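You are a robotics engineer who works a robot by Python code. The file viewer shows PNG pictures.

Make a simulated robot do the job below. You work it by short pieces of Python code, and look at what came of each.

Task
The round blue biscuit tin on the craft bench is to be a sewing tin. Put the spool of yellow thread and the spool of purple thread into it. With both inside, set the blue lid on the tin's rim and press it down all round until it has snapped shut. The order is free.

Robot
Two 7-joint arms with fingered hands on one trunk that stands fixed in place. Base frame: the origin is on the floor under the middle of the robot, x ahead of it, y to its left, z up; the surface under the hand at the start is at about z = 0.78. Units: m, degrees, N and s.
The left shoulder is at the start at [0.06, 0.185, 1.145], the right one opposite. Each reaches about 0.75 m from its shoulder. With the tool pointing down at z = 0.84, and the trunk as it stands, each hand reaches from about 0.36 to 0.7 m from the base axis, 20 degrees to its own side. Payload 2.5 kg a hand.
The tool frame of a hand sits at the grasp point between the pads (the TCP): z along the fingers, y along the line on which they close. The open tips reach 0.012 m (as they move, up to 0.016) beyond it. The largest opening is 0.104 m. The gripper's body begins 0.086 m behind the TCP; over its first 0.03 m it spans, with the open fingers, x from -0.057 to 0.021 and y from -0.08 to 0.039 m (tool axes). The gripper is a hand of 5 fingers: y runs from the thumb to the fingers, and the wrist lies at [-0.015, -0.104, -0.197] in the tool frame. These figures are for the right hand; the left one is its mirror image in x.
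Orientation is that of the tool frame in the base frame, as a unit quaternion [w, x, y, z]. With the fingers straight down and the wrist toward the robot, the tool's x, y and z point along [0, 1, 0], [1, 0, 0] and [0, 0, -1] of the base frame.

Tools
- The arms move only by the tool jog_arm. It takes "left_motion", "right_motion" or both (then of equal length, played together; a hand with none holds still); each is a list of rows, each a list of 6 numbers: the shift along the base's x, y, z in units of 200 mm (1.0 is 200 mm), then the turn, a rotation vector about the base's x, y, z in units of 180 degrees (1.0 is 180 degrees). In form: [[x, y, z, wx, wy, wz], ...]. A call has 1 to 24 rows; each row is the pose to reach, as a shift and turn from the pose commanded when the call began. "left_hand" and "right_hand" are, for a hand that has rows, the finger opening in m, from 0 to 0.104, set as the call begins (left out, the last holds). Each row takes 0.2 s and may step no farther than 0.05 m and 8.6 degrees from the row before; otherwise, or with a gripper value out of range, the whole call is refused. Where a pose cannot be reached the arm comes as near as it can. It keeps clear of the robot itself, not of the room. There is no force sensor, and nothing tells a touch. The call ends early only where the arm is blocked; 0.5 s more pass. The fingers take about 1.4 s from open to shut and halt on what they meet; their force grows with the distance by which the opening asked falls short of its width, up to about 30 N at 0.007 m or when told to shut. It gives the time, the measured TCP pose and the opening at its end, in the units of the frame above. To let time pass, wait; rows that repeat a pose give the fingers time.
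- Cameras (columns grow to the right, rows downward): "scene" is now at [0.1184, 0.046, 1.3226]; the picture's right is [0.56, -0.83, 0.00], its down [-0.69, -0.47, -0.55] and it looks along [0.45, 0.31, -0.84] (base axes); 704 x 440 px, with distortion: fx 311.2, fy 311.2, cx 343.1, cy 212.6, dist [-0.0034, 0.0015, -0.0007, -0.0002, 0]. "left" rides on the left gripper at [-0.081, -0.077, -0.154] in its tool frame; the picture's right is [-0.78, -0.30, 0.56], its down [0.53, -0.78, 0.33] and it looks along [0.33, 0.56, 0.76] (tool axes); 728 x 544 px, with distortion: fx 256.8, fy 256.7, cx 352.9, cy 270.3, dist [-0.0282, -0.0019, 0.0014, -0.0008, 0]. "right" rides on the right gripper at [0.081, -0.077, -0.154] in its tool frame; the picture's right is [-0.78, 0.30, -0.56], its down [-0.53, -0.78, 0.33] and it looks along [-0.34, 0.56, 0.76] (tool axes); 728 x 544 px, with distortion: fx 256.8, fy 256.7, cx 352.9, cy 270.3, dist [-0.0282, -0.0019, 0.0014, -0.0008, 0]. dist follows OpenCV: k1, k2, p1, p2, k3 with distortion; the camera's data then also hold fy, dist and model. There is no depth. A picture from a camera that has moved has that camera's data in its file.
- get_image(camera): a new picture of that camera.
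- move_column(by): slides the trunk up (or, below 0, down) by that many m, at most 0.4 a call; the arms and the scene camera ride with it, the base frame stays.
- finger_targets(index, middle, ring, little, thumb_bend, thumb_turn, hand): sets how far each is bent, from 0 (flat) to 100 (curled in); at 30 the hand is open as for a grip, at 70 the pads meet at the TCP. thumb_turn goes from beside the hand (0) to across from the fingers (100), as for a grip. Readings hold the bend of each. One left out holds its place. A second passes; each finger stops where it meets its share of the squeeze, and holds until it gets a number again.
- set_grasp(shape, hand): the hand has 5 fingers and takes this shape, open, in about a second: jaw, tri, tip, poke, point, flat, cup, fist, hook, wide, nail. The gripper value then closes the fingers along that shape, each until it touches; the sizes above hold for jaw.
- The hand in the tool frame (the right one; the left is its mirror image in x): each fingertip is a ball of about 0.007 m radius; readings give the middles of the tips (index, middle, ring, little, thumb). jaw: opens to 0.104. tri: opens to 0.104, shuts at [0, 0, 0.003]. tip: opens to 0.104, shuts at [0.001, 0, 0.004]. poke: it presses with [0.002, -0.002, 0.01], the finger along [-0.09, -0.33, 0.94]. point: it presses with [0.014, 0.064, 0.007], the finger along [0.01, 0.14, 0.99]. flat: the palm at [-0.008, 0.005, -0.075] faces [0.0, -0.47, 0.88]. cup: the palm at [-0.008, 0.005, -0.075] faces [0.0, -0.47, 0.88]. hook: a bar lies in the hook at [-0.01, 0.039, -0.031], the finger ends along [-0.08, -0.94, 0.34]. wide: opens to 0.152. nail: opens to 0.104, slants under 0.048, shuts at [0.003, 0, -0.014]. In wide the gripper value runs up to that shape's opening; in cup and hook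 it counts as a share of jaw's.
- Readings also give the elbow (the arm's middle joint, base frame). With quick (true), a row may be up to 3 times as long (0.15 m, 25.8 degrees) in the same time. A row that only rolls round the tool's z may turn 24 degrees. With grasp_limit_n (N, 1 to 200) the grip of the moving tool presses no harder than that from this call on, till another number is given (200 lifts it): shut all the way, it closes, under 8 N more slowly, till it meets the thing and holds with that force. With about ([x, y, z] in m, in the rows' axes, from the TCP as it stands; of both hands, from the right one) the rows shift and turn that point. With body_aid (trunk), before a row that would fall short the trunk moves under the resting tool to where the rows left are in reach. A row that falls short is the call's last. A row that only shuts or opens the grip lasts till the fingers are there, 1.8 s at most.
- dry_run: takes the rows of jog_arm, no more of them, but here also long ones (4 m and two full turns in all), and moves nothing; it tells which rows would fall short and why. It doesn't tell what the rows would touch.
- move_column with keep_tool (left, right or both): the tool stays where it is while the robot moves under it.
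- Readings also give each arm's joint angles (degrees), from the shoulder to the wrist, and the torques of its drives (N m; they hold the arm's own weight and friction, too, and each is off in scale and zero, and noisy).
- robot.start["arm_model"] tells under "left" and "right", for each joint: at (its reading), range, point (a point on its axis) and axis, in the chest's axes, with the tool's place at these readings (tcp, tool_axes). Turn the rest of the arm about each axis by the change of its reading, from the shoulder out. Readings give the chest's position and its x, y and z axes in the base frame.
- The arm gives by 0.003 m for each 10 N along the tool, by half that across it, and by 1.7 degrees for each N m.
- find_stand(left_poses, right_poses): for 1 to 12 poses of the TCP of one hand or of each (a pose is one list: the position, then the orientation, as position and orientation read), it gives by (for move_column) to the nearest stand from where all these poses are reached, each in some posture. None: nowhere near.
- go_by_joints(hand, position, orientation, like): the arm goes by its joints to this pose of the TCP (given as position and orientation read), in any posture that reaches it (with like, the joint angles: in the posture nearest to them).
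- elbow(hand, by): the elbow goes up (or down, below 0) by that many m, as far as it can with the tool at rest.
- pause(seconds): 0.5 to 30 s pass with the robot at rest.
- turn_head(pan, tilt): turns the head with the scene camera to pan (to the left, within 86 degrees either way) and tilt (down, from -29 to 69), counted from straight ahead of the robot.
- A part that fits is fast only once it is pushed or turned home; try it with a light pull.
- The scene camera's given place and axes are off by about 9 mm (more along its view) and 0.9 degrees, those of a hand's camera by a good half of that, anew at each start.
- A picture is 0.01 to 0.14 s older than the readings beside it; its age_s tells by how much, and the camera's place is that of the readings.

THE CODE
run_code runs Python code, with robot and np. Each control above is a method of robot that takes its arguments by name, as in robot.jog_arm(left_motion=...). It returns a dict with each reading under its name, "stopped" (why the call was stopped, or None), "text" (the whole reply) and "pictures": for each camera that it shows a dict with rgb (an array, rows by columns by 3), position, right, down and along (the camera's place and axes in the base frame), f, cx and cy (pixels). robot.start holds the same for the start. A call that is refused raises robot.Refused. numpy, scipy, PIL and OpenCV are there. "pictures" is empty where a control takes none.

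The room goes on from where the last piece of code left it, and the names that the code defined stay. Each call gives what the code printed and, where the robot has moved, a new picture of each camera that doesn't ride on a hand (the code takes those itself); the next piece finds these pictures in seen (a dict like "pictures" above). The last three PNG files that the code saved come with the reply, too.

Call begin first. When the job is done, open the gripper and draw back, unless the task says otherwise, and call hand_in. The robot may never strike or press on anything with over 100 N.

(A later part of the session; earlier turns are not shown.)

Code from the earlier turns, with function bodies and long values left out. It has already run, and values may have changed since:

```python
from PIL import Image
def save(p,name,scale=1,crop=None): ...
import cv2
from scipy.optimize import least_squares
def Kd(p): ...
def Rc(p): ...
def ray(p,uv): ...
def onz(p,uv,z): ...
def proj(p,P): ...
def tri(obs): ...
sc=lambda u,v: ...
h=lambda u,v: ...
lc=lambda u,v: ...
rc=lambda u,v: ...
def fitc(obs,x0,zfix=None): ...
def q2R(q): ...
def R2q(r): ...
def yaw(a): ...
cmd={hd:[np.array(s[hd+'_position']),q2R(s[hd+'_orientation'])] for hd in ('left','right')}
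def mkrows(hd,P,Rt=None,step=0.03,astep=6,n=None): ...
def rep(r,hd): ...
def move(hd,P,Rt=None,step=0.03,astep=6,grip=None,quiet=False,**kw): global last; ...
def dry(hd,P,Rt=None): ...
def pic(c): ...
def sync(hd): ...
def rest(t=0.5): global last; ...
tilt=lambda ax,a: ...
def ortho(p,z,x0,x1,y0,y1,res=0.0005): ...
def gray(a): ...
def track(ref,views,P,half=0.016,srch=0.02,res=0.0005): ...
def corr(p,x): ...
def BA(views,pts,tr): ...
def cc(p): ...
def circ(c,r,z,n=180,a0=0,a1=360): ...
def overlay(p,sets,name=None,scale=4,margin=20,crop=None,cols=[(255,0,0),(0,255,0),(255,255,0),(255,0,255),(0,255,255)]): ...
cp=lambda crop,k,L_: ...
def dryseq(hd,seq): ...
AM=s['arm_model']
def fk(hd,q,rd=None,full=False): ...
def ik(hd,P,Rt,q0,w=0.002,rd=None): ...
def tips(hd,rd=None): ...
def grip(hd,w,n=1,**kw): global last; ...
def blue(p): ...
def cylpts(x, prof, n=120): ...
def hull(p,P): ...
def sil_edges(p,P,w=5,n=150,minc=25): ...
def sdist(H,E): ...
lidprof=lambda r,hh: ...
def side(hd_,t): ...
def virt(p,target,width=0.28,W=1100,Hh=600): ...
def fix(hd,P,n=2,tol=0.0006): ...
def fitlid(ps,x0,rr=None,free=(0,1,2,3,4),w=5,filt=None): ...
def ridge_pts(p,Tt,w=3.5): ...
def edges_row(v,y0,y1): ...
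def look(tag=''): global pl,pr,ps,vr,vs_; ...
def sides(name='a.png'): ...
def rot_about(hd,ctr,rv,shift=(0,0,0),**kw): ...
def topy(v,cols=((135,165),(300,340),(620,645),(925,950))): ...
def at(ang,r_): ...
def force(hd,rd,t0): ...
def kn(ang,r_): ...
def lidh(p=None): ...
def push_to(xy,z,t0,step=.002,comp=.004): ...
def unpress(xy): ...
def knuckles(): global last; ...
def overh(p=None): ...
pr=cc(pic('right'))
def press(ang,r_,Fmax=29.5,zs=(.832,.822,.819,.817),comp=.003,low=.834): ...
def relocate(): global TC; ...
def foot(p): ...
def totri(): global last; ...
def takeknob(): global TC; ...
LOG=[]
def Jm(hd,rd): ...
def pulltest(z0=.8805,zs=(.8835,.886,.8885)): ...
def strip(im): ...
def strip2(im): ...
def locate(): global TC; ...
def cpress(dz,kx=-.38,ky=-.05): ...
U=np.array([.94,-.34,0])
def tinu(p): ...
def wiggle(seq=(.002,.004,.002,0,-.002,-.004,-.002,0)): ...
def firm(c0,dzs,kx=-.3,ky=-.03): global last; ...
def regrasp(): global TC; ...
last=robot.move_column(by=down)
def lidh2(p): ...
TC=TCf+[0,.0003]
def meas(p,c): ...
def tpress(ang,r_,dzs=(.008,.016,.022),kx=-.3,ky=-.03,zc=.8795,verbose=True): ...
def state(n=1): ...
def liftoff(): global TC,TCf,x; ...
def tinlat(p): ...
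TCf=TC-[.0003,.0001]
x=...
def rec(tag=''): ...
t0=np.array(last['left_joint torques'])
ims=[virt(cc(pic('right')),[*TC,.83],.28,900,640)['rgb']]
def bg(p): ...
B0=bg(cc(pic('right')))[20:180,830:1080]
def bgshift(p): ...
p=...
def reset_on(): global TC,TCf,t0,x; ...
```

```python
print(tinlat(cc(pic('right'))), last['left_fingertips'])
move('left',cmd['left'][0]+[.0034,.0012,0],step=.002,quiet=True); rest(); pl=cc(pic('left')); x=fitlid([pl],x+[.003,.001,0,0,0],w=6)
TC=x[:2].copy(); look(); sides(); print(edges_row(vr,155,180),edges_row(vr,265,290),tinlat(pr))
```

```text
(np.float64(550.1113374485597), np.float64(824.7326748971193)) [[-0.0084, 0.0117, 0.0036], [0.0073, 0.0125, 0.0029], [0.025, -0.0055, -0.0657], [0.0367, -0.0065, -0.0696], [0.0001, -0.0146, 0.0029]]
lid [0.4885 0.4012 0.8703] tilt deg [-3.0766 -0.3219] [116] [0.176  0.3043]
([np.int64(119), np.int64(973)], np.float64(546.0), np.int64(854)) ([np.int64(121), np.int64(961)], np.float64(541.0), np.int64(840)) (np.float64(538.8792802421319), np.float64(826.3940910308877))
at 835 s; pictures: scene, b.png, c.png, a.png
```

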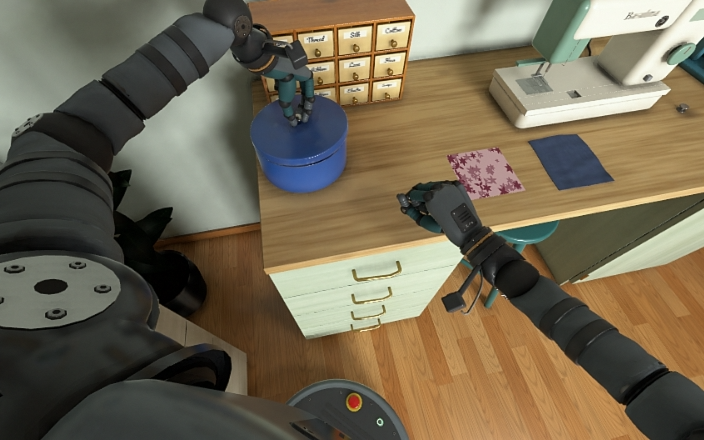

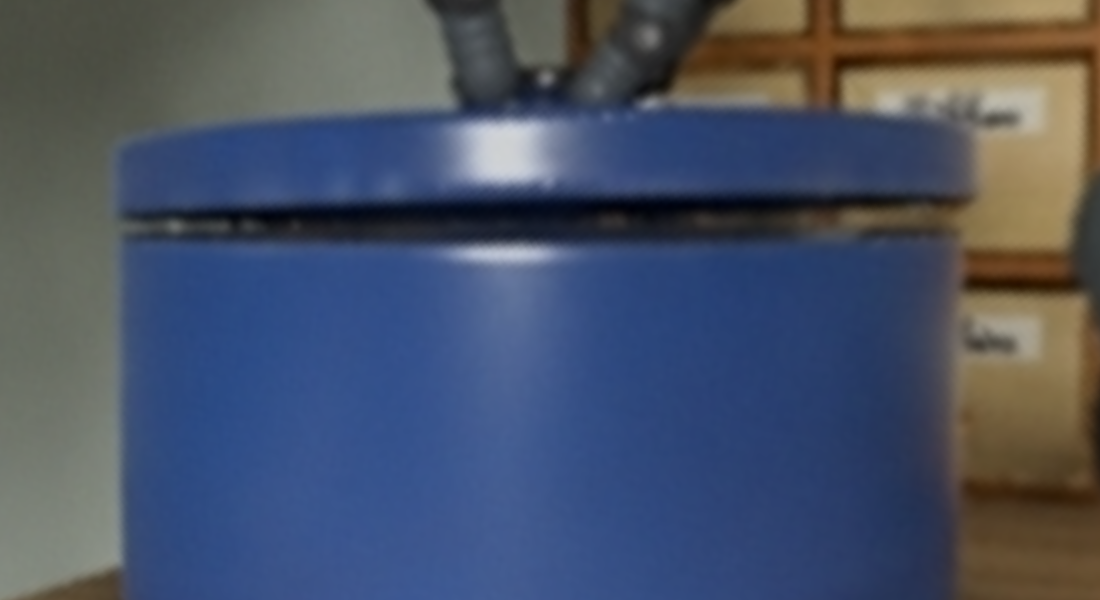

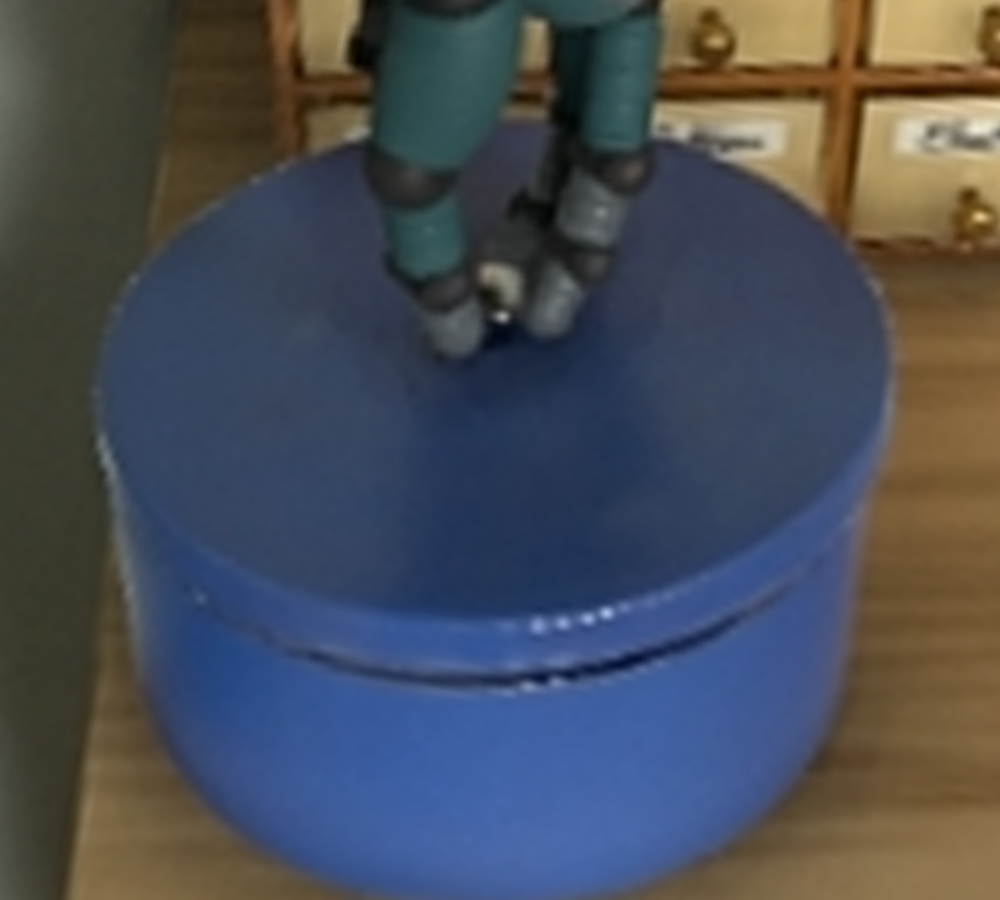

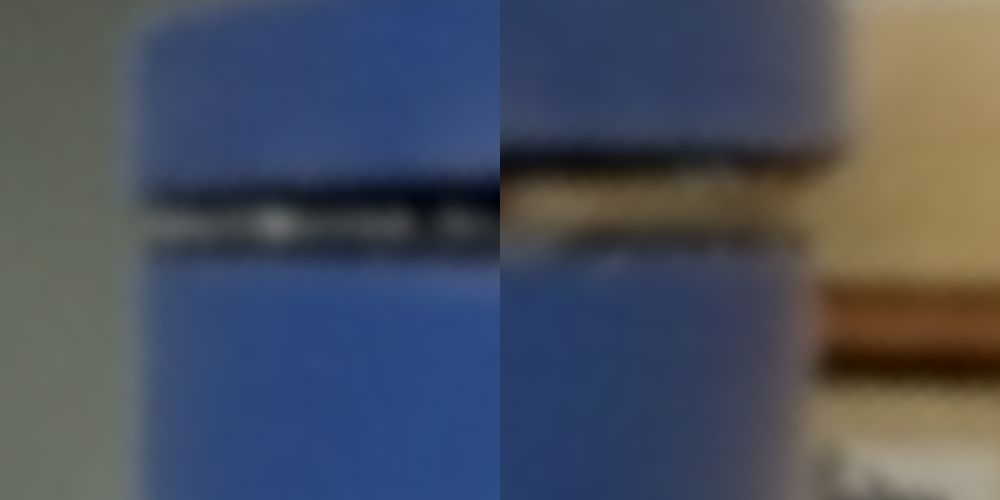

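```python
Vd=np.array([.34,.94,0])
rot_about('left',x[:3],[2.6,0,0],-.0014*U+.0015*Vd,step=.002,astep=1,quiet=True); rest(); pl=cc(pic('left')); x=fitlid([pl],x*[1,1,1,0,0],w=6)
TC=np.array([.4878,.403]); t0=np.array(last['left_joint torques']); ims=[virt(cc(pic('right')),[*TC,.86],.24,1000,260)['rgb']]
for dz in (.005,.004,.004):
    move('left',cmd['left'][0]+[0,0,-dz],step=.002,quiet=True); rec(); ims.append(virt(cc(pic('right')),[*TC,.86],.24,1000,260)['rgb'])
Image.fromarray(np.vstack(ims)).save('a.png'); pl=cc(pic('left')); x=fitlid([pl],[*TC,.857,0,0],w=8)
```

```text
lid [0.4885 0.4026 0.8697] tilt deg [-0.7136 -0.5162] [121] [0.1556 0.3461]
 cmdz 0.8965 z 0.897 F [ 2.1 -0.6 -1. ] h [69.8 74.4 76.6 76.9 75.2] oh 1.6 foot [679.7 712.  682.8]
 cmdz 0.8925 z 0.8936 F [ 1.  -0.7 -1. ] h [42.8 47.4 50.9 58.4 61.9] oh 5.7 foot [679.7 711.9 682.6]
 cmdz 0.8885 z 0.8878 F [ 1.3 -0.8 -1.4] h [23.2 25.4 29.1 33.  38.6] oh 8.2 foot [679.2 711.6 682.2]
lid [0.4893 0.4032 0.8555] tilt deg [-0.5275 -1.6359] [119] [0.1876 0.338 ]
at 841 s; pictures: scene, a.png
```

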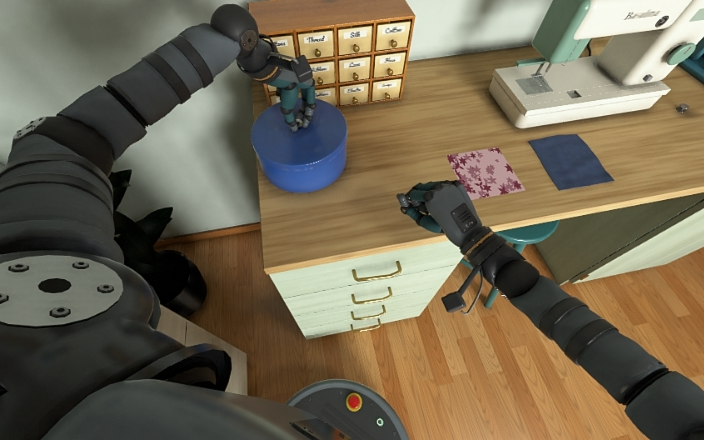

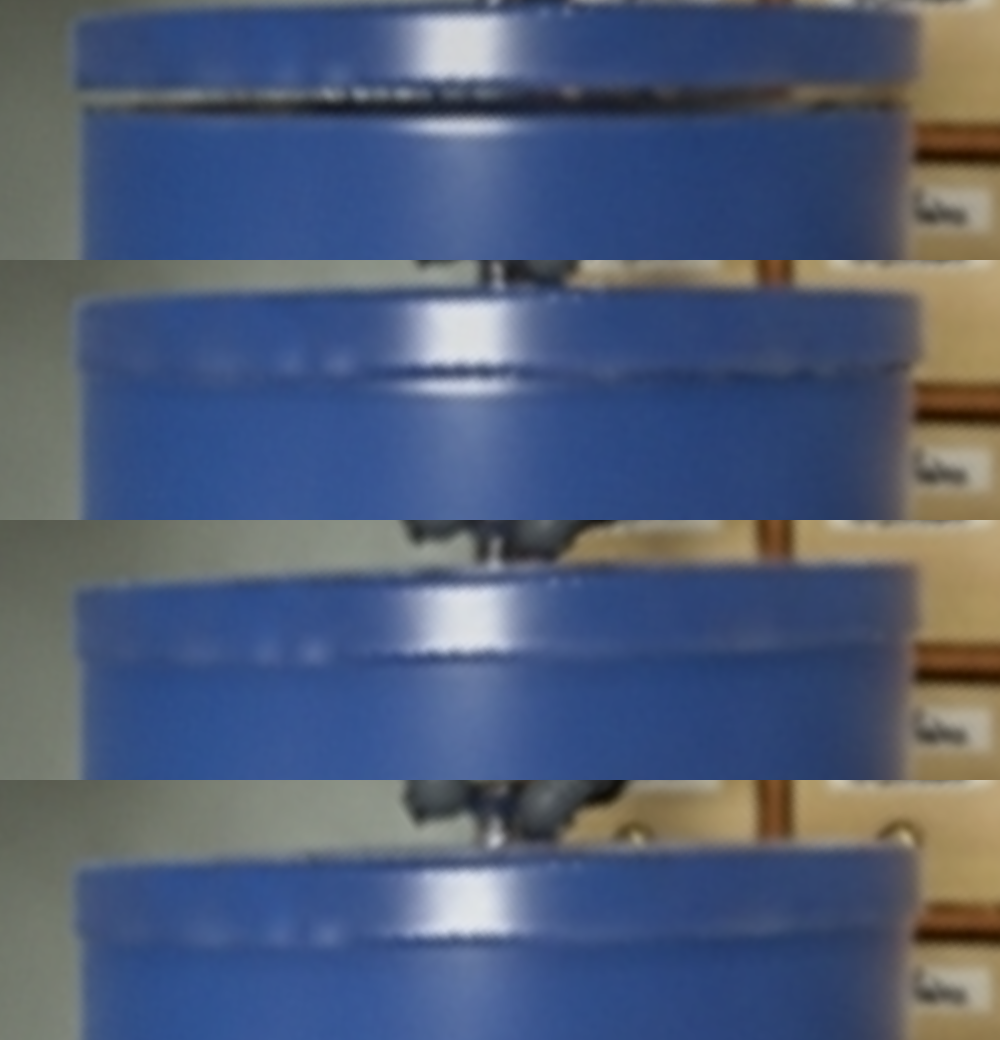

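```python
grip('left',0.04); rest(1.0); print(state())
move('left',cmd['left'][0]+[0,0,.04],step=.01,quiet=True); move('left',[*TC,.93],yaw(0),quiet=True); rest(); locate(); print(state())
```

```text
left t 842.5 pos [0.4876, 0.4038, 0.8892] err mm [-2.3  2.1  0.7] deg [-0.3 -0.  -0.1] gap 0.0396 stop None
height [108.85 108.52 109.11 109.66] mean 109.03 overhang 15.2 foot [679.3 711.5 682.4]
lid [0.4882 0.402  0.8497] tilt deg [0. 0.] [121] [0.249  0.7775]
lid [0.4882 0.402  0.8497] tilt deg [0. 0.] [121] [0.2467 0.779 ]
TC [0.4882 0.4023] moved [ 0.0222 -0.012 ]
height [108.95 108.5  109.22 109.79] mean 109.11 overhang 15.4 foot [679.8 711.2 681.1]
at 846 s; pictures: scene
```

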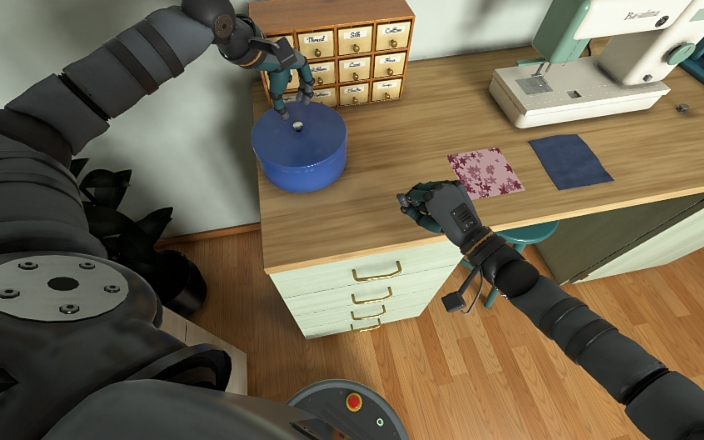

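```python
grip('left',0.0,grasp_limit_n=15); rest(2.0)
im=tpress(-90,.032); move('left',[*TC,.93],quiet=True); rest(); print(state())
```

```text
left t 848.2 pos [0.4868, 0.4042, 0.9319] err mm [-1.   1.2  1.9] deg [-0.1  0.4  0.1] gap 0.0 stop None
-90 0.008 [-1.1  1.9  0.5] F [-1.1 -2.  10.9] [465.4 463.  463.1 462.5 466.5] 15.7 [0.0023, 0.0031, 0.0022]
-90 0.016 [-1.3  1.4  0.3] F [ 0.2 -0.6 21.6] [465.3 462.5 462.6 462.2 465.6] 15.9 [0.0023, 0.0031, 0.0019]
-90 0.022 [-1.4  1.3  0.2] F [ 1.  -0.2 29.3] [464.4 461.6 463.  461.  465.6] 15.3 [0.0023, 0.0031, 0.0019]
height [109.72 109.46 109.94 110.23] mean 109.84 overhang 10.8 foot [687.6 718.1 686.9]
at 861 s; pictures: scene
```

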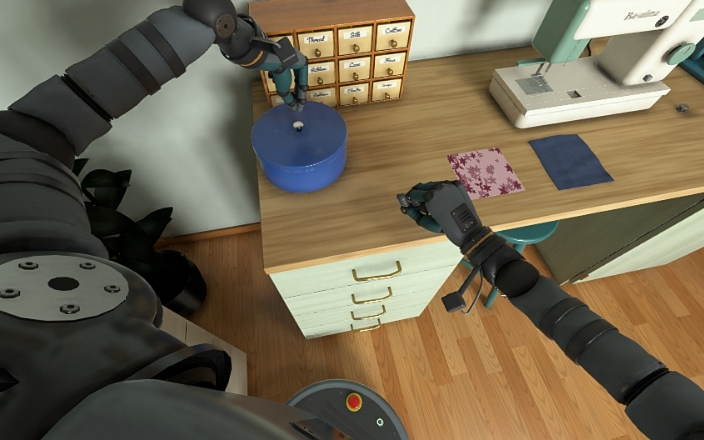

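```python
locate(); print(state())
xy=TC+[.0008-.002,.032]
move('left',[*xy,.902],step=.02,quiet=True); move('left',[*xy,.884],step=.006,quiet=True); rest(); t0=np.array(last['left_joint torques'])
c0=np.array([*xy,.880])
for dz in (.006,.012):
    move('left',c0+[-.3*dz,-.03*dz,-dz],step=.006,quiet=True); rec('pre')
firm(c0,(.030,.042,.042,.042)); rec('after')
move('left',cmd['left'][0]+[0,0,.008],step=.004,quiet=True); move('left',[*cmd['left'][0][:2],.91],yaw(0),step=.01,quiet=True); move('left',[*TC,.93],quiet=True); rest(); locate(); print(state())
```

```text
lid [0.4877 0.4021 0.8497] tilt deg [0. 0.] [127] [0.2195 0.7263]
lid [0.4877 0.4021 0.8497] tilt deg [0. 0.] [127] [0.2253 0.7282]
TC [0.4877 0.4024] moved [ 0.0217 -0.0119]
height [109.74 109.41 109.92 110.17] mean 109.81 overhang 11.2 foot [686.7 717.9 687.6]
pre cmdz 0.874 z 0.8815 F [ 0.8 -0.8  8.1] h [5.3 3.9 4.1 1.8 2.1] oh 11.1 foot [686.7 717.8 687.3]
pre cmdz 0.868 z 0.8812 F [ 0.8 -1.3 16.2] h [5.7 3.9 3.7 1.4 1.4] oh 11.7 foot [680.3 712.9 684. ]
took 0.9 stopped in row 3 (left hand): the arm was blocked; the commanded pose is now the measured one [0.4899, 0.4387, 0.8807] [ 3.7 -1.1  4.7]
after cmdz 0.8807 z 0.8809 F [ 4.6 -0.3  3. ] h [6.7 5.3 5.4 1.2 2.2] oh 11.5 foot [686.  717.3 687.6]
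lid [0.4873 0.4022 0.8497] tilt deg [0. 0.] [114] [0.1907 0.486 ]
lid [0.4873 0.4022 0.8497] tilt deg [0. 0.] [112] [0.1799 0.4803]
TC [0.4873 0.4025] moved [ 0.0213 -0.0118]
height [109.92 109.47 109.94 110.16] mean 109.87 overhang 11.2 foot [685.  717.2 687.8]
at 872 s; pictures: scene
```

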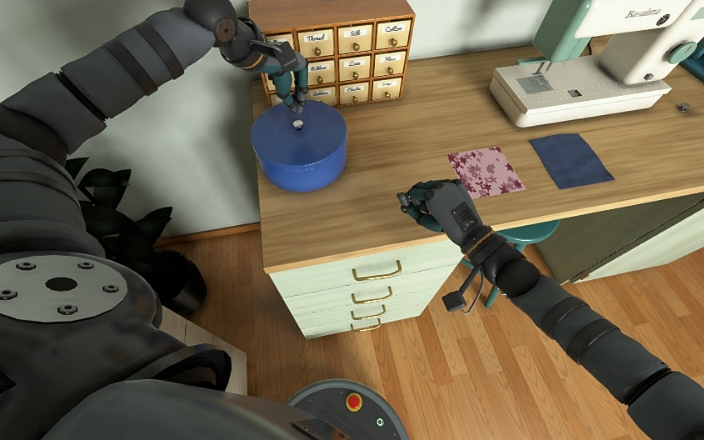

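```python
ims=[]
for a in (45,90,135,180): ims.append(tpress(a,.075 if a==135 else .079,verbose=False))
move('left',[*TC,.93],quiet=True); rest(); locate(); print(state())
for a in (225,270,315,0): ims.append(tpress(a,.079,verbose=False))
move('left',[*TC,.93],quiet=True); rest(); locate(); print(state())
Image.fromarray(np.vstack([np.hstack(ims[:4]),np.hstack(ims[4:])])).resize((1600,592)).save('a.png')
```

```text
45 0.022 [-2.2 -0.2 -1.1] F [ 3.4  1.2 30.5] [468.1 466.4 466.6 466.5 469. ] 10.9 [0.0023, 0.0031, 0.0013]
90 0.022 [-2.8 -1.8 -0.5] F [ 2.6 -1.  31.7] [468.6 467.  467.3 469.2 470.6] 11.6 [0.0033, 0.0034, 0.0017]
135 0.022 [-0.9 -1.6 -1.9] F [ 2.5  0.5 31.1] [467.3 466.1 465.  467.1 468.7] 11.5 [0.0032, 0.0034, 0.0007]
180 0.022 [-2.8 -1.  -2.2] F [ 4.7  1.6 31.7] [465.6 464.1 465.5 467.2 470.3] 11.0 [0.0025, 0.0034, 0.0006]
lid [0.488  0.403  0.8497] tilt deg [0. 0.] [113] [0.2029 0.5728]
lid [0.488  0.4031 0.8497] tilt deg [0. 0.] [113] [0.2   0.556]
TC [0.488  0.4034] moved [ 0.022  -0.0109]
height [109.82 109.41 109.85 110.2 ] mean 109.82 overhang 11.4 foot [686.7 718.2 688.2]
225 0.022 [-1.6  0.6 -2.4] F [ 0.9  2.3 32.8] [468.2 464.9 463.9 467.8 471.1] 11.8 [0.0023, 0.0019, 0.0006]
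270 0.022 [-1.9 -0.9 -2.1] F [ 2.6  1.6 30.8] [470.2 467.9 468.1 465.  472.3] 12.1 [0.0031, 0.0023, 0.0011]
315 0.022 [-3.3 -0.3 -2.2] F [ 1.5  1.7 30.4] [468.7 466.7 466.4 467.9 467.2] 11.9 [0.0029, 0.002, 0.0019]
0 0.022 [-2.1  1.2 -1.4] F [ 0.9  1.5 31.2] [469.8 468.2 467.6 468.6 470.7] 11.4 [0.0031, 0.0031, 0.0019]
lid [0.4882 0.4025 0.8497] tilt deg [0. 0.] [117] [0.2249 0.7614]
lid [0.4882 0.4025 0.8497] tilt deg [0. 0.] [116] [0.2049 0.7127]
TC [0.4882 0.4028] moved [ 0.0222 -0.0115]
height [109.92 109.41 109.65 109.74] mean 109.68 overhang 10.9 foot [685.8 717.3 687.5]
at 956 s; pictures: scene, a.png
```

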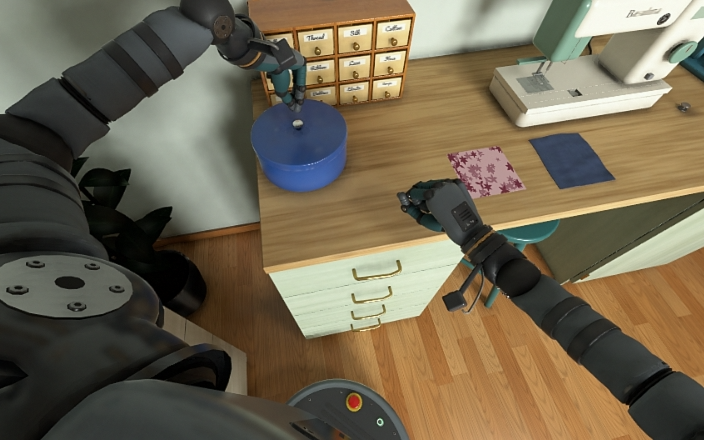

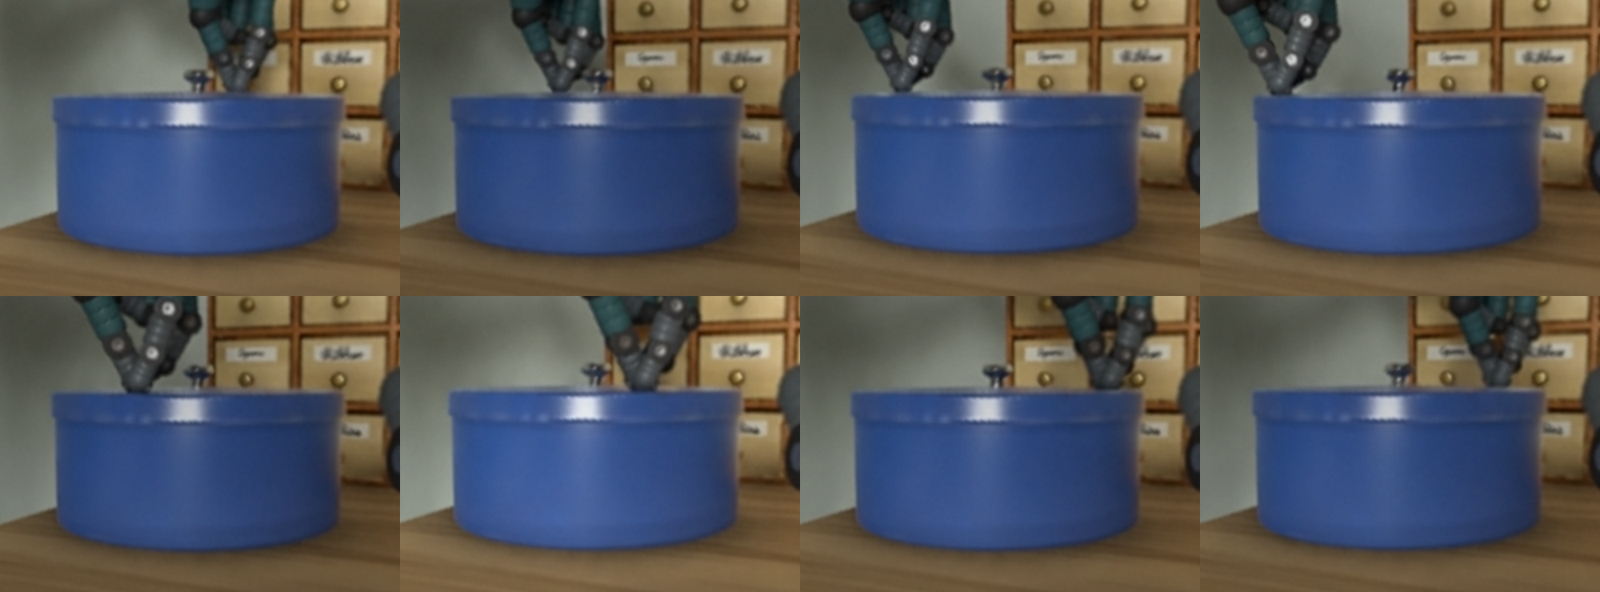

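```python
P0=np.array([*TC,0])+U*.124
move('left',P0+[0,0,.91],quiet=True); move('left',P0+[0,0,.864],step=.008,quiet=True); rest()
p=cc(pic('right')); u0=tinu(p); print(overh(p),u0,last['left_position'])
for i in range(1,13):
    move('left',P0-U*.0015*i+[0,0,.864],quiet=True); rest(); p=cc(pic('right')); u=tinu(p); print(i,'overhang',overh(p),'tin edge',u,lidh(p)[:3])
    if u<u0-16: break
save(virt(p,[*TC,.85],.3,1100,700),'a.png')
move('left',cmd['left'][0]+U*.012,step=.004,quiet=True); move('left',cmd['left'][0]*[1,1,0]+[0,0,.93],step=.012,quiet=True); move('left',[*TC,.93],quiet=True); rest(); locate(); print(state())
```

```text
11.5 121.8 [0.6013, 0.3617, 0.8632]
1 overhang 11.6 tin edge 121.7 [468.9 467.4 467.2]
2 overhang 11.1 tin edge 121.5 [468.8 467.4 467.1]
3 overhang 11.3 tin edge 121.5 [468.7 467.1 467.5]
4 overhang 11.2 tin edge 121.5 [468.8 467.3 467.2]
5 overhang 11.4 tin edge 121.6 [468.9 467.5 467.3]
6 overhang 11.8 tin edge 121.7 [469.1 467.3 467.7]
7 overhang 11.4 tin edge 121.7 [468.9 467.5 467.4]
8 overhang 15.8 tin edge 121.1 [465.8 463.9 464.5]
9 overhang 16.4 tin edge 117.4 [465.6 463.9 464.2]
10 overhang 15.5 tin edge 106.6 [466.1 464.2 465.3]
11 overhang 15.1 tin edge 106.4 [465.6 464.  466.5]
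12 overhang 14.9 tin edge 104.0 [465.8 464.  466.6]
lid [0.4834 0.4035 0.8497] tilt deg [0. 0.] [128] [0.2847 0.7937]
lid [0.4834 0.4035 0.8497] tilt deg [0. 0.] [125] [0.2521 0.721 ]
TC [0.4834 0.4038] moved [ 0.0174 -0.0105]
height [109.17 108.61 109.13 109.35] mean 109.06 overhang 15.2 foot [683.5 717.1 688.5]
at 977 s; pictures: scene, a.png
```

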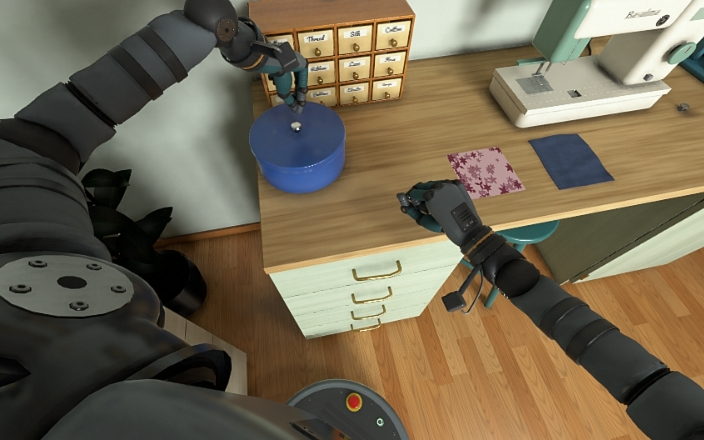

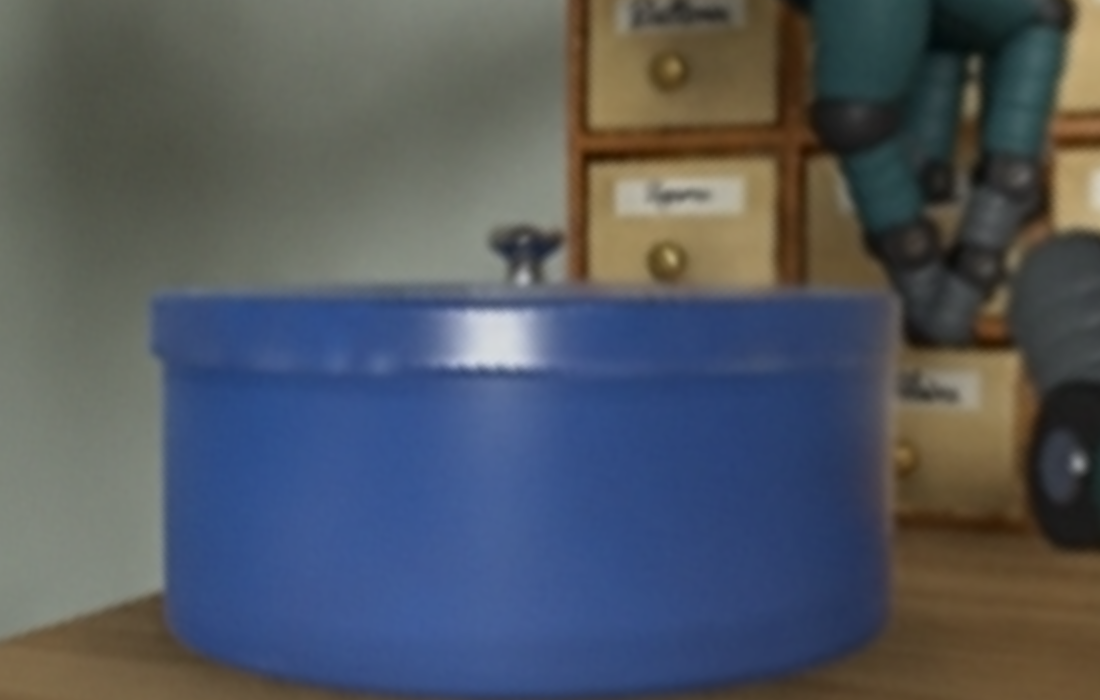

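```python
def short():
    p=cc(pic('right')); m=meas(p,TC)[1]; return f'h {m.mean():.2f} oh {overh(p)}'
xy=TC+[.0008-.002,-.032]; zc=.8795
move('left',[*xy,.902],step=.02,quiet=True); move('left',[*xy,.884],step=.006,quiet=True); rest(); t0=np.array(last['left_joint torques']); print(short())
for dz in (.002,.008,.016,.022):
    move('left',[xy[0]-.3*dz,xy[1]-.03*dz,zc-dz],step=.007,quiet=True); rest(); print(dz,force('left',last,t0),short())
rest(1.0); print(short())
move('left',[xy[0]-.002,xy[1],zc-.007],step=.03,quiet=True); rest(); print(force('left',last,t0),short())
for z in (.8765,.879,.881,.884):
    move('left',[*xy,z],step=.005,quiet=True); rest(); print(z,last['left_position'],force('left',last,t0),short())
move('left',[*xy,.902],step=.012,quiet=True); move('left',[*TC,.93],quiet=True); rest(); print(state())
```

```text
h 109.08 oh 15.8
0.002 [-1.9 -0.1  8.9] h 109.04 oh 15.9
0.008 [ 0.3 -0.4 16. ] h 109.03 oh 15.9
0.016 [ 1.4  0.1 25. ] h 108.87 oh 16.2
0.022 [ 2.3  0.9 33.6] h 108.88 oh 16.0
h 109.05 oh 16.4
[ 2.9  0.4 13.4] h 108.97 oh 15.9
0.8765 [0.4806, 0.3715, 0.8786] [-0.7 -0.4  8.9] h 109.07 oh 15.8
0.879 [0.4799, 0.3716, 0.8788] [ 1.6 -0.1  5.4] h 109.05 oh 16.0
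0.881 [0.4792, 0.372, 0.8802] [0.8 0.5 2.5] h 109.08 oh 15.9
0.884 [0.4791, 0.3716, 0.8815] [-1.3  0.3  1.1] h 109.07 oh 16.2
height [108.98 108.48 109.08 109.73] mean 109.07 overhang 15.7 foot [684.5 716.5 686.7]
at 992 s; pictures: scene
```

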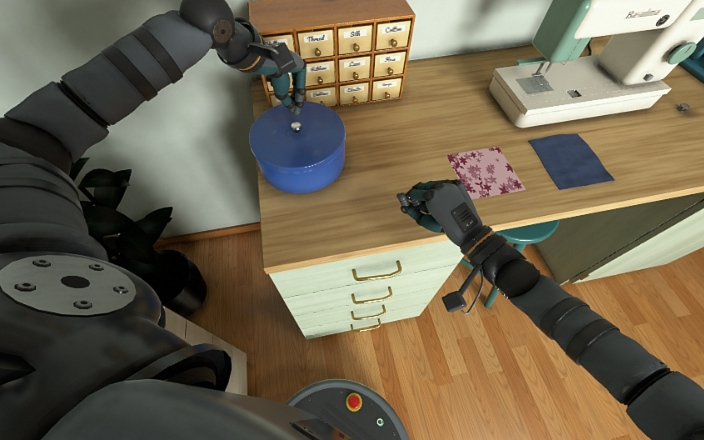

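```python
xy=TC+.032*np.array([-.94,.34])
move('left',[*xy,.902],step=.02,quiet=True); move('left',[*xy,.884],step=.006,quiet=True); rest(); t0=np.array(last['left_joint torques'])
move('left',[*xy,.879],step=.002,quiet=True); rest(); print(force('left',last,t0),last['left_position'],short())
for i in range(1,14):
    move('left',np.array([*xy,.879])+U*.0005*i,quiet=True); rest(); p=cc(pic('right')); o=overh(p); print(i,force('left',last,t0),short(),tinu(p))
    if o<11.8: break
```

```text
[-0.4 -0.2  5.8] [0.4518, 0.4149, 0.8805] h 108.98 oh 16.1
1 [ 0.6 -0.4  5.3] h 108.92 oh 16.2 123.0
2 [ 0.7 -0.1  4. ] h 109.02 oh 15.8 122.7
3 [ 1.  -0.1  3.9] h 109.00 oh 15.8 122.6
4 [-1.5  0.4  4.8] h 108.93 oh 15.4 122.6
5 [-0.9  0.4  4.5] h 109.06 oh 15.7 122.7
6 [-0.5  0.4  4.2] h 109.03 oh 15.6 122.6
7 [-0.9  1.5  4.6] h 108.89 oh 15.9 123.0
8 [-0.5  1.5  4.2] h 109.03 oh 15.9 123.2
9 [-1.8  0.7  4.7] h 109.02 oh 15.9 123.1
10 [-0.7  1.2  4.2] h 109.03 oh 15.8 123.3
11 [-1.2  1.6  4.3] h 108.96 oh 16.2 123.7
12 [-1.   1.6  4.4] h 109.00 oh 16.1 123.6
13 [-1.   1.6  4.4] h 108.95 oh 16.4 123.6
at 1007 s; pictures: scene
```

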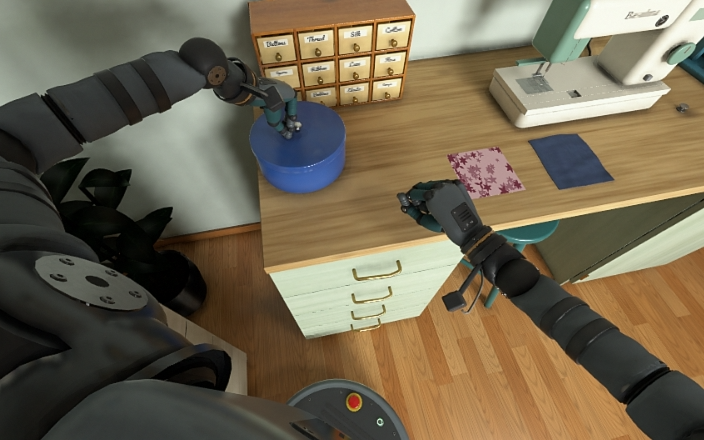

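```python
print(last['left_position'],cmd['left'][0])
move('left',cmd['left'][0]+[-.004,0,.006],step=.003,quiet=True); move('left',cmd['left'][0]*[1,1,0]+[0,0,.905],step=.012,quiet=True)
P0=np.array([*TC,0])-U*.124
move('left',P0+[0,0,.905],quiet=True); move('left',P0+[0,0,.864],step=.008,quiet=True); rest(); print(short())
d=0
while d<.016:
    d+=.0007; move('left',P0+U*d+[0,0,.864],quiet=True); rest(); p=cc(pic('right')); o=overh(p); print(round(d,4),last['left_position'],short(),tinu(p))
    if o<12.5 or o>19: break
save(virt(p,[*TC,.85],.32,1100,700),'a.png')
```

```text
[0.4568, 0.4119, 0.8797] [0.4594 0.4125 0.879 ]
h 108.97 oh 17.3
0.0007 [0.3636, 0.4452, 0.8619] h 109.03 oh 16.9 123.3
0.0014 [0.3644, 0.4451, 0.8622] h 109.06 oh 17.0 123.5
0.0021 [0.3666, 0.4451, 0.861] h 109.00 oh 17.4 123.4
0.0028 [0.3678, 0.4452, 0.8616] h 109.05 oh 16.7 123.2
0.0035 [0.3678, 0.4451, 0.8616] h 109.03 oh 17.1 123.1
0.0042 [0.3675, 0.4448, 0.86] h 109.00 oh 17.0 123.2
0.0049 [0.3689, 0.4451, 0.8615] h 109.00 oh 17.0 123.4
0.0056 [0.3705, 0.4442, 0.8627] h 109.05 oh 16.4 126.6
0.0063 [0.3708, 0.4443, 0.8626] h 109.18 oh 16.8 127.7
0.007 [0.3705, 0.4446, 0.8622] h 109.03 oh 15.5 131.8
0.0077 [0.3709, 0.4448, 0.8626] h 109.02 oh 15.9 131.7
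0.0084 [0.3725, 0.4437, 0.8626] h 109.09 oh 15.7 136.5
0.0091 [0.3728, 0.4438, 0.8626] h 109.05 oh 15.8 136.5
0.0098 [0.3754, 0.4433, 0.8617] h 109.20 oh 13.7 143.5
0.0105 [0.3757, 0.4433, 0.8617] h 109.28 oh 13.9 143.8
0.0112 [0.3758, 0.4434, 0.8616] h 109.27 oh 13.8 144.1
0.0119 [0.3765, 0.4434, 0.8635] h 109.47 oh 12.6 150.0
at 1028 s; pictures: scene, a.png
```

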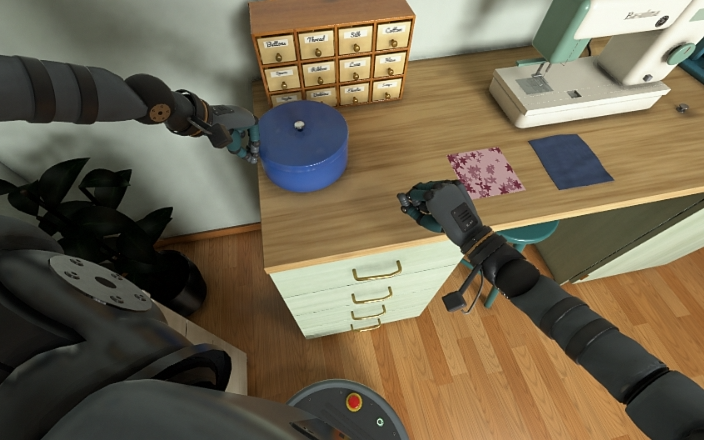

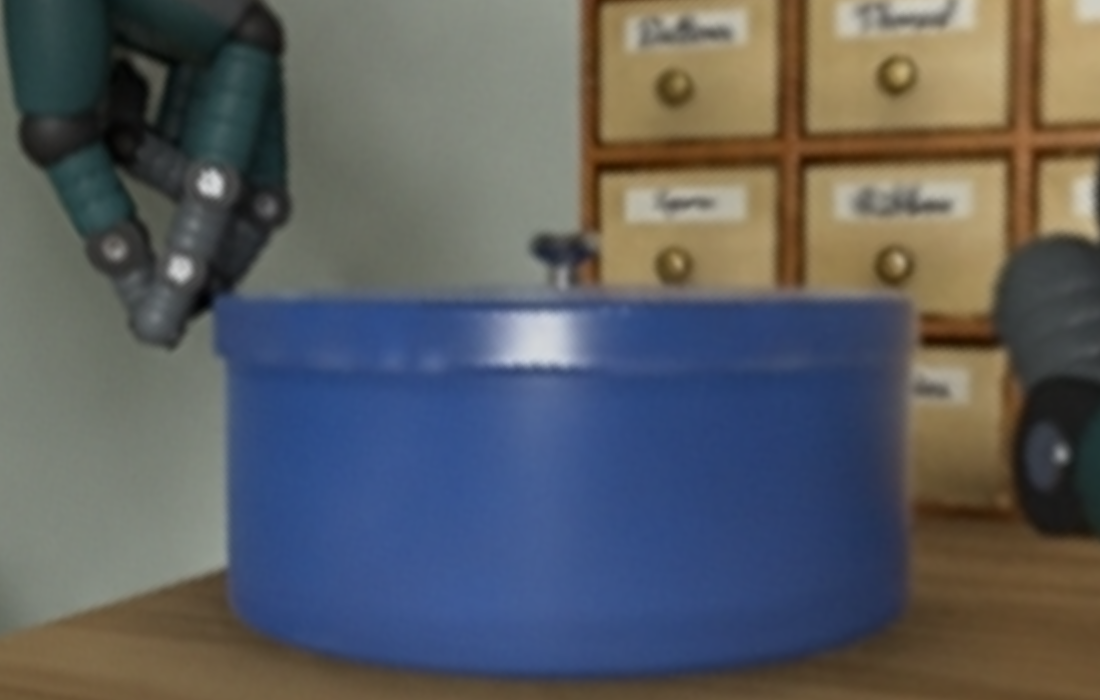

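```python
move('left',cmd['left'][0]-U*.012,step=.004,quiet=True); move('left',cmd['left'][0]*[1,1,0]+[0,0,.93],step=.012,quiet=True); TC=TC+U[:2]*.006; move('left',[*TC,.93],quiet=True); rest(); locate(); print(state())
from scipy.optimize import nnls
A=[];b=[]
for rd,pc,rc_,tt in LOG:
    J=Jm('left',rd); dt=np.array(rd['left_joint torques'])-tt
    e=np.r_[np.array(rd['left_position'])-pc,(q2R(rd['left_orientation'])*rc_.inv()).as_rotvec()]
    W=np.r_[[1]*3,[.25]*3]; A.append(-(J*dt)*W[:,None]); b.append(e*W); print(np.round(e[:3]*1000,1),np.round(np.degrees(e[3:]),1),dt)
c,rn=nnls(np.vstack(A),np.concatenate(b)); print(c,rn)
def compl(q,rd,cj):
    r2=dict(rd); r2['left_joint angles']=list(q); J=Jm('left',r2); return (J[:3]*cj)@J[:3].T,J[2]
cj=np.array([1/500]*4+[1/300]*3)
print(compl(last['left_joint angles'],last,cj)[0][:,2]*1000)
for dzc in (.14,0,-.1,-.2,-.26):
  for tl in (0,15,28):
    rd=dict(last); rd['chest position']=list(np.array(last['chest position'])+[0,0,dzc]); best=None
    Rt=side(20,tl); P=np.array([*TC,.88]); rg=np.array(AM['left']['range'])
    for q0 in ([70,35,-20,95,20,-90,20],[100,60,-120,80,100,-30,0],[40,75,-45,92,68,-50,16]):
        def res(q):
            p,r_=fk('left',q,rd); Cm,_=compl(q,rd,cj); return np.r_[(p-P)*30,(r_*Rt.inv()).as_rotvec()*10,Cm[2,2]*300]
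        r=least_squares(res,q0,bounds=(rg[:,0]+8,rg[:,1]-8),max_nfev=25)
        if np.linalg.norm(r.fun[:6])<.03 and (best is None or r.fun[6]<best.fun[6]): best=r
    if best is not None: print(dzc,tl,np.round(best.x),'mm/N',np.round(compl(best.x,rd,cj)[0][:,2]*1000,2),'elbow',fk('left',best.x,rd,True)[2][3])
```

```text
lid [0.4902 0.4001 0.8497] tilt deg [0. 0.] [125] [0.2256 0.5919]
lid [0.4903 0.4001 0.8497] tilt deg [0. 0.] [122] [0.1992 0.5086]
TC [0.4903 0.4004] moved [ 0.0243 -0.0139]
height [109.15 108.69 108.87 109.35] mean 109.02 overhang 15.5 foot [686.5 717.5 687.4]
[-2.4 -1.   5.4] [-0.2 -0.2  0.1] [-3.32 -1.06 -2.97 -1.29 -0.38 -0.61 -0.13]
[-1.9 -1.9 10.5] [-0.2 -0.1  0.2] [-5.5  -2.24 -4.8  -1.49 -0.39 -0.59 -0.13]
[-1.7 -2.4 15.4] [-0.3 -0.2  0.2] [-7.75 -3.25 -6.83 -2.38 -0.61 -0.92 -0.22]
[-1.7 -3.1 20.3] [-0.3 -0.3  0. ] [-10.19  -4.92  -9.07  -2.66  -0.57  -1.37  -0.27]
[0.0016 0.0088 0.     0.0162 0.0287 0.     0.0919] 0.010850970881363093
[0.3156 0.135  0.7438]
0.14 0 [  87.   57. -139.   77.   34.  -22.   97.] mm/N [0.55 0.   0.51] elbow [0.2207 0.4034 1.2699]
0.14 15 [  74.   63. -127.   85.   -8.  -35.  127.] mm/N [0.57 0.1  0.58] elbow [0.1921 0.4174 1.2431]
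0.14 28 [ 47.  64. -98.  85. -31. -46. 133.] mm/N [0.54 0.23 0.69] elbow [0.1585 0.4198 1.1983]
0 0 [ 116.   71. -139.   95.   61.  -40.   62.] mm/N [ 0.52 -0.1   0.64] elbow [0.1612 0.4352 1.1834]
0 15 [ 112.   78. -139.  106.   23.  -40.   90.] mm/N [ 0.51 -0.07  0.69] elbow [0.1332 0.4461 1.1646]
0 28 [ 103.   79. -139.  110.   -8.  -46.  115.] mm/N [ 0.5  -0.02  0.73] elbow [0.1262 0.4481 1.1524]
-0.1 0 [ 37.  53.  -5.  97.  41. -94.  24.] mm/N [0.2  0.15 0.67] elbow [0.1768 0.3991 0.9328]
-0.1 15 [ 22.  37.  16. 111.  24. -88.  14.] mm/N [0.18 0.17 0.75] elbow [0.1607 0.352  0.8636]
-0.1 28 [  90.   90. -101.  118.   20.  -49.   81.] mm/N [ 0.33 -0.    0.79] elbow [0.0818 0.4551 1.0491]
-0.2 0 [  60.   52.  -12.   91.   43. -107.   21.] mm/N [0.09 0.09 0.58] elbow [0.2177 0.3965 0.8863]
-0.2 15 [  46.   34.   15.  107.   19. -107.    5.] mm/N [0.06 0.13 0.63] elbow [0.235  0.3392 0.8124]
-0.2 28 [ 38.  23.  26. 118.  13. -97.  -4.] mm/N [0.03 0.12 0.69] elbow [0.2272 0.2973 0.7697]
-0.26 0 [  81.   57.  -31.   83.   52. -107.   23.] mm/N [0.06 0.01 0.55] elbow [0.2187 0.4059 0.8865]
-0.26 15 [  59.   49.   -1.  101.   35. -107.   18.] mm/N [0.01 0.1  0.62] elbow [0.2247 0.3883 0.8178]
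-0.26 28 [  50.   28.   20.  114.   14. -105.   -1.] mm/N [-0.02  0.11  0.64] elbow [0.2544 0.3199 0.7578]
at 1033 s; pictures: scene
```

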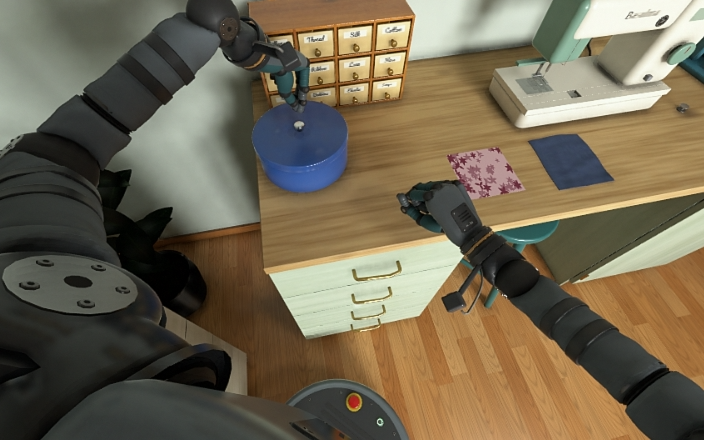

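```python
def takeknob():
    global TC
    pl=cc(pic('left')); x=fitlid([pl],[*TC,.8497,0,0],w=8,free=(0,1)); x=fitlid([pl],x,w=4,free=(0,1)); TC=x[:2]+[.0008,.0003]
    KK=TC+[.0005,.0003]
    move('left',[*KK,.895],step=.015,quiet=True); move('left',[*KK,.8805],step=.005,quiet=True); rest()
    for i in range(3):
        e=np.array([*KK,.880])-np.array(last['left_position'])
        if np.abs(e[:2]).max()<.0012 and abs(e[2])<.0008: break
        move('left',cmd['left'][0]+np.clip(e*.7,-.002,.002),quiet=True); rest()
    rep(last,'left'); grip('left',0.0,grasp_limit_n=15); rest(2.0); rep(last,'left'); print(last['left_fingertips'])
grip('left',0.04); rest(1.0); takeknob()
d=np.array([.482,.400])-TC; move('left',cmd['left'][0]+[*(d*1.15),0],step=.001,quiet=True); rest(); locate(); print(state(),last['left_position'],last['left_fingertips'])
save(pic('left'),'b.png',4,(290,250,420,390))
```

```text
left t 1034.4 pos [0.489, 0.4013, 0.9273] err mm [-0.  -0.5 -2.7] deg [ 0.6 -0.  -0.2] gap 0.0404 stop None
lid [0.4903 0.4    0.8497] tilt deg [0. 0.] [118] [0.2213 0.6101]
lid [0.4903 0.4001 0.8497] tilt deg [0. 0.] [117] [0.2201 0.5328]
left t 1039.6 pos [0.4906, 0.4007, 0.8807] err mm [-1.3  1.6  0.5] deg [ 0.6 -0.2 -0.2] gap 0.0395 stop None
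left t 1040.3 pos [0.4899, 0.4002, 0.8809] err mm [-2.   1.1  0.7] deg [ 0.7 -0.1 -0.2] gap 0.0271 stop None
left t 1042.4 pos [0.4903, 0.4001, 0.881] err mm [-1.6  1.   0.8] deg [ 0.6 -0.  -0.2] gap 0.0077 stop None
[[-0.0088, 0.0073, 0.0034], [0.0091, 0.0108, 0.0041], [0.0245, -0.0062, -0.0633], [0.0363, -0.0073, -0.0697], [0.0006, -0.0164, 0.003]]
lid [0.4801 0.4001 0.8497] tilt deg [0. 0.] [91] [0.3297 0.845 ]
lid [0.4801 0.4002 0.8497] tilt deg [0. 0.] [93] [0.3075 0.8145]
TC [0.4801 0.4005] moved [ 0.0141 -0.0138]
height [109.35 108.78 109.   109.46] mean 109.15 overhang 14.6 foot [684.5 718.8 691.4] [0.4815, 0.3999, 0.8796] [[-0.0096, 0.0079, 0.0039], [0.0093, 0.0119, 0.0037], [0.0255, -0.0041, -0.0664], [0.0364, -0.006, -0.0699], [-0.0003, -0.0154, 0.0023]]
at 1045 s; pictures: scene, b.png
```

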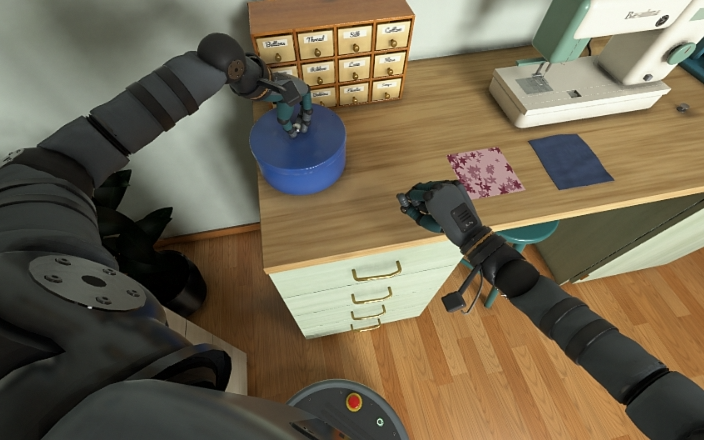

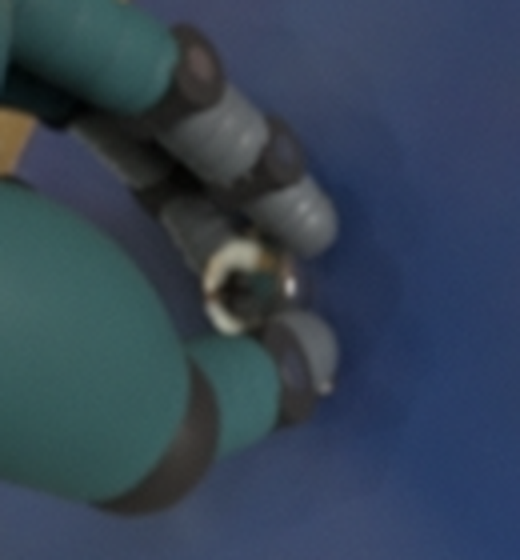

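```python
look(); save(pl,'a.png'); print(state())
```

```text
height [109.29 108.81 109.05 109.43] mean 109.15 overhang 14.6 foot [684.2 718.7 691.2]
at 1045 s; pictures: b.png, c.png, a.png
```

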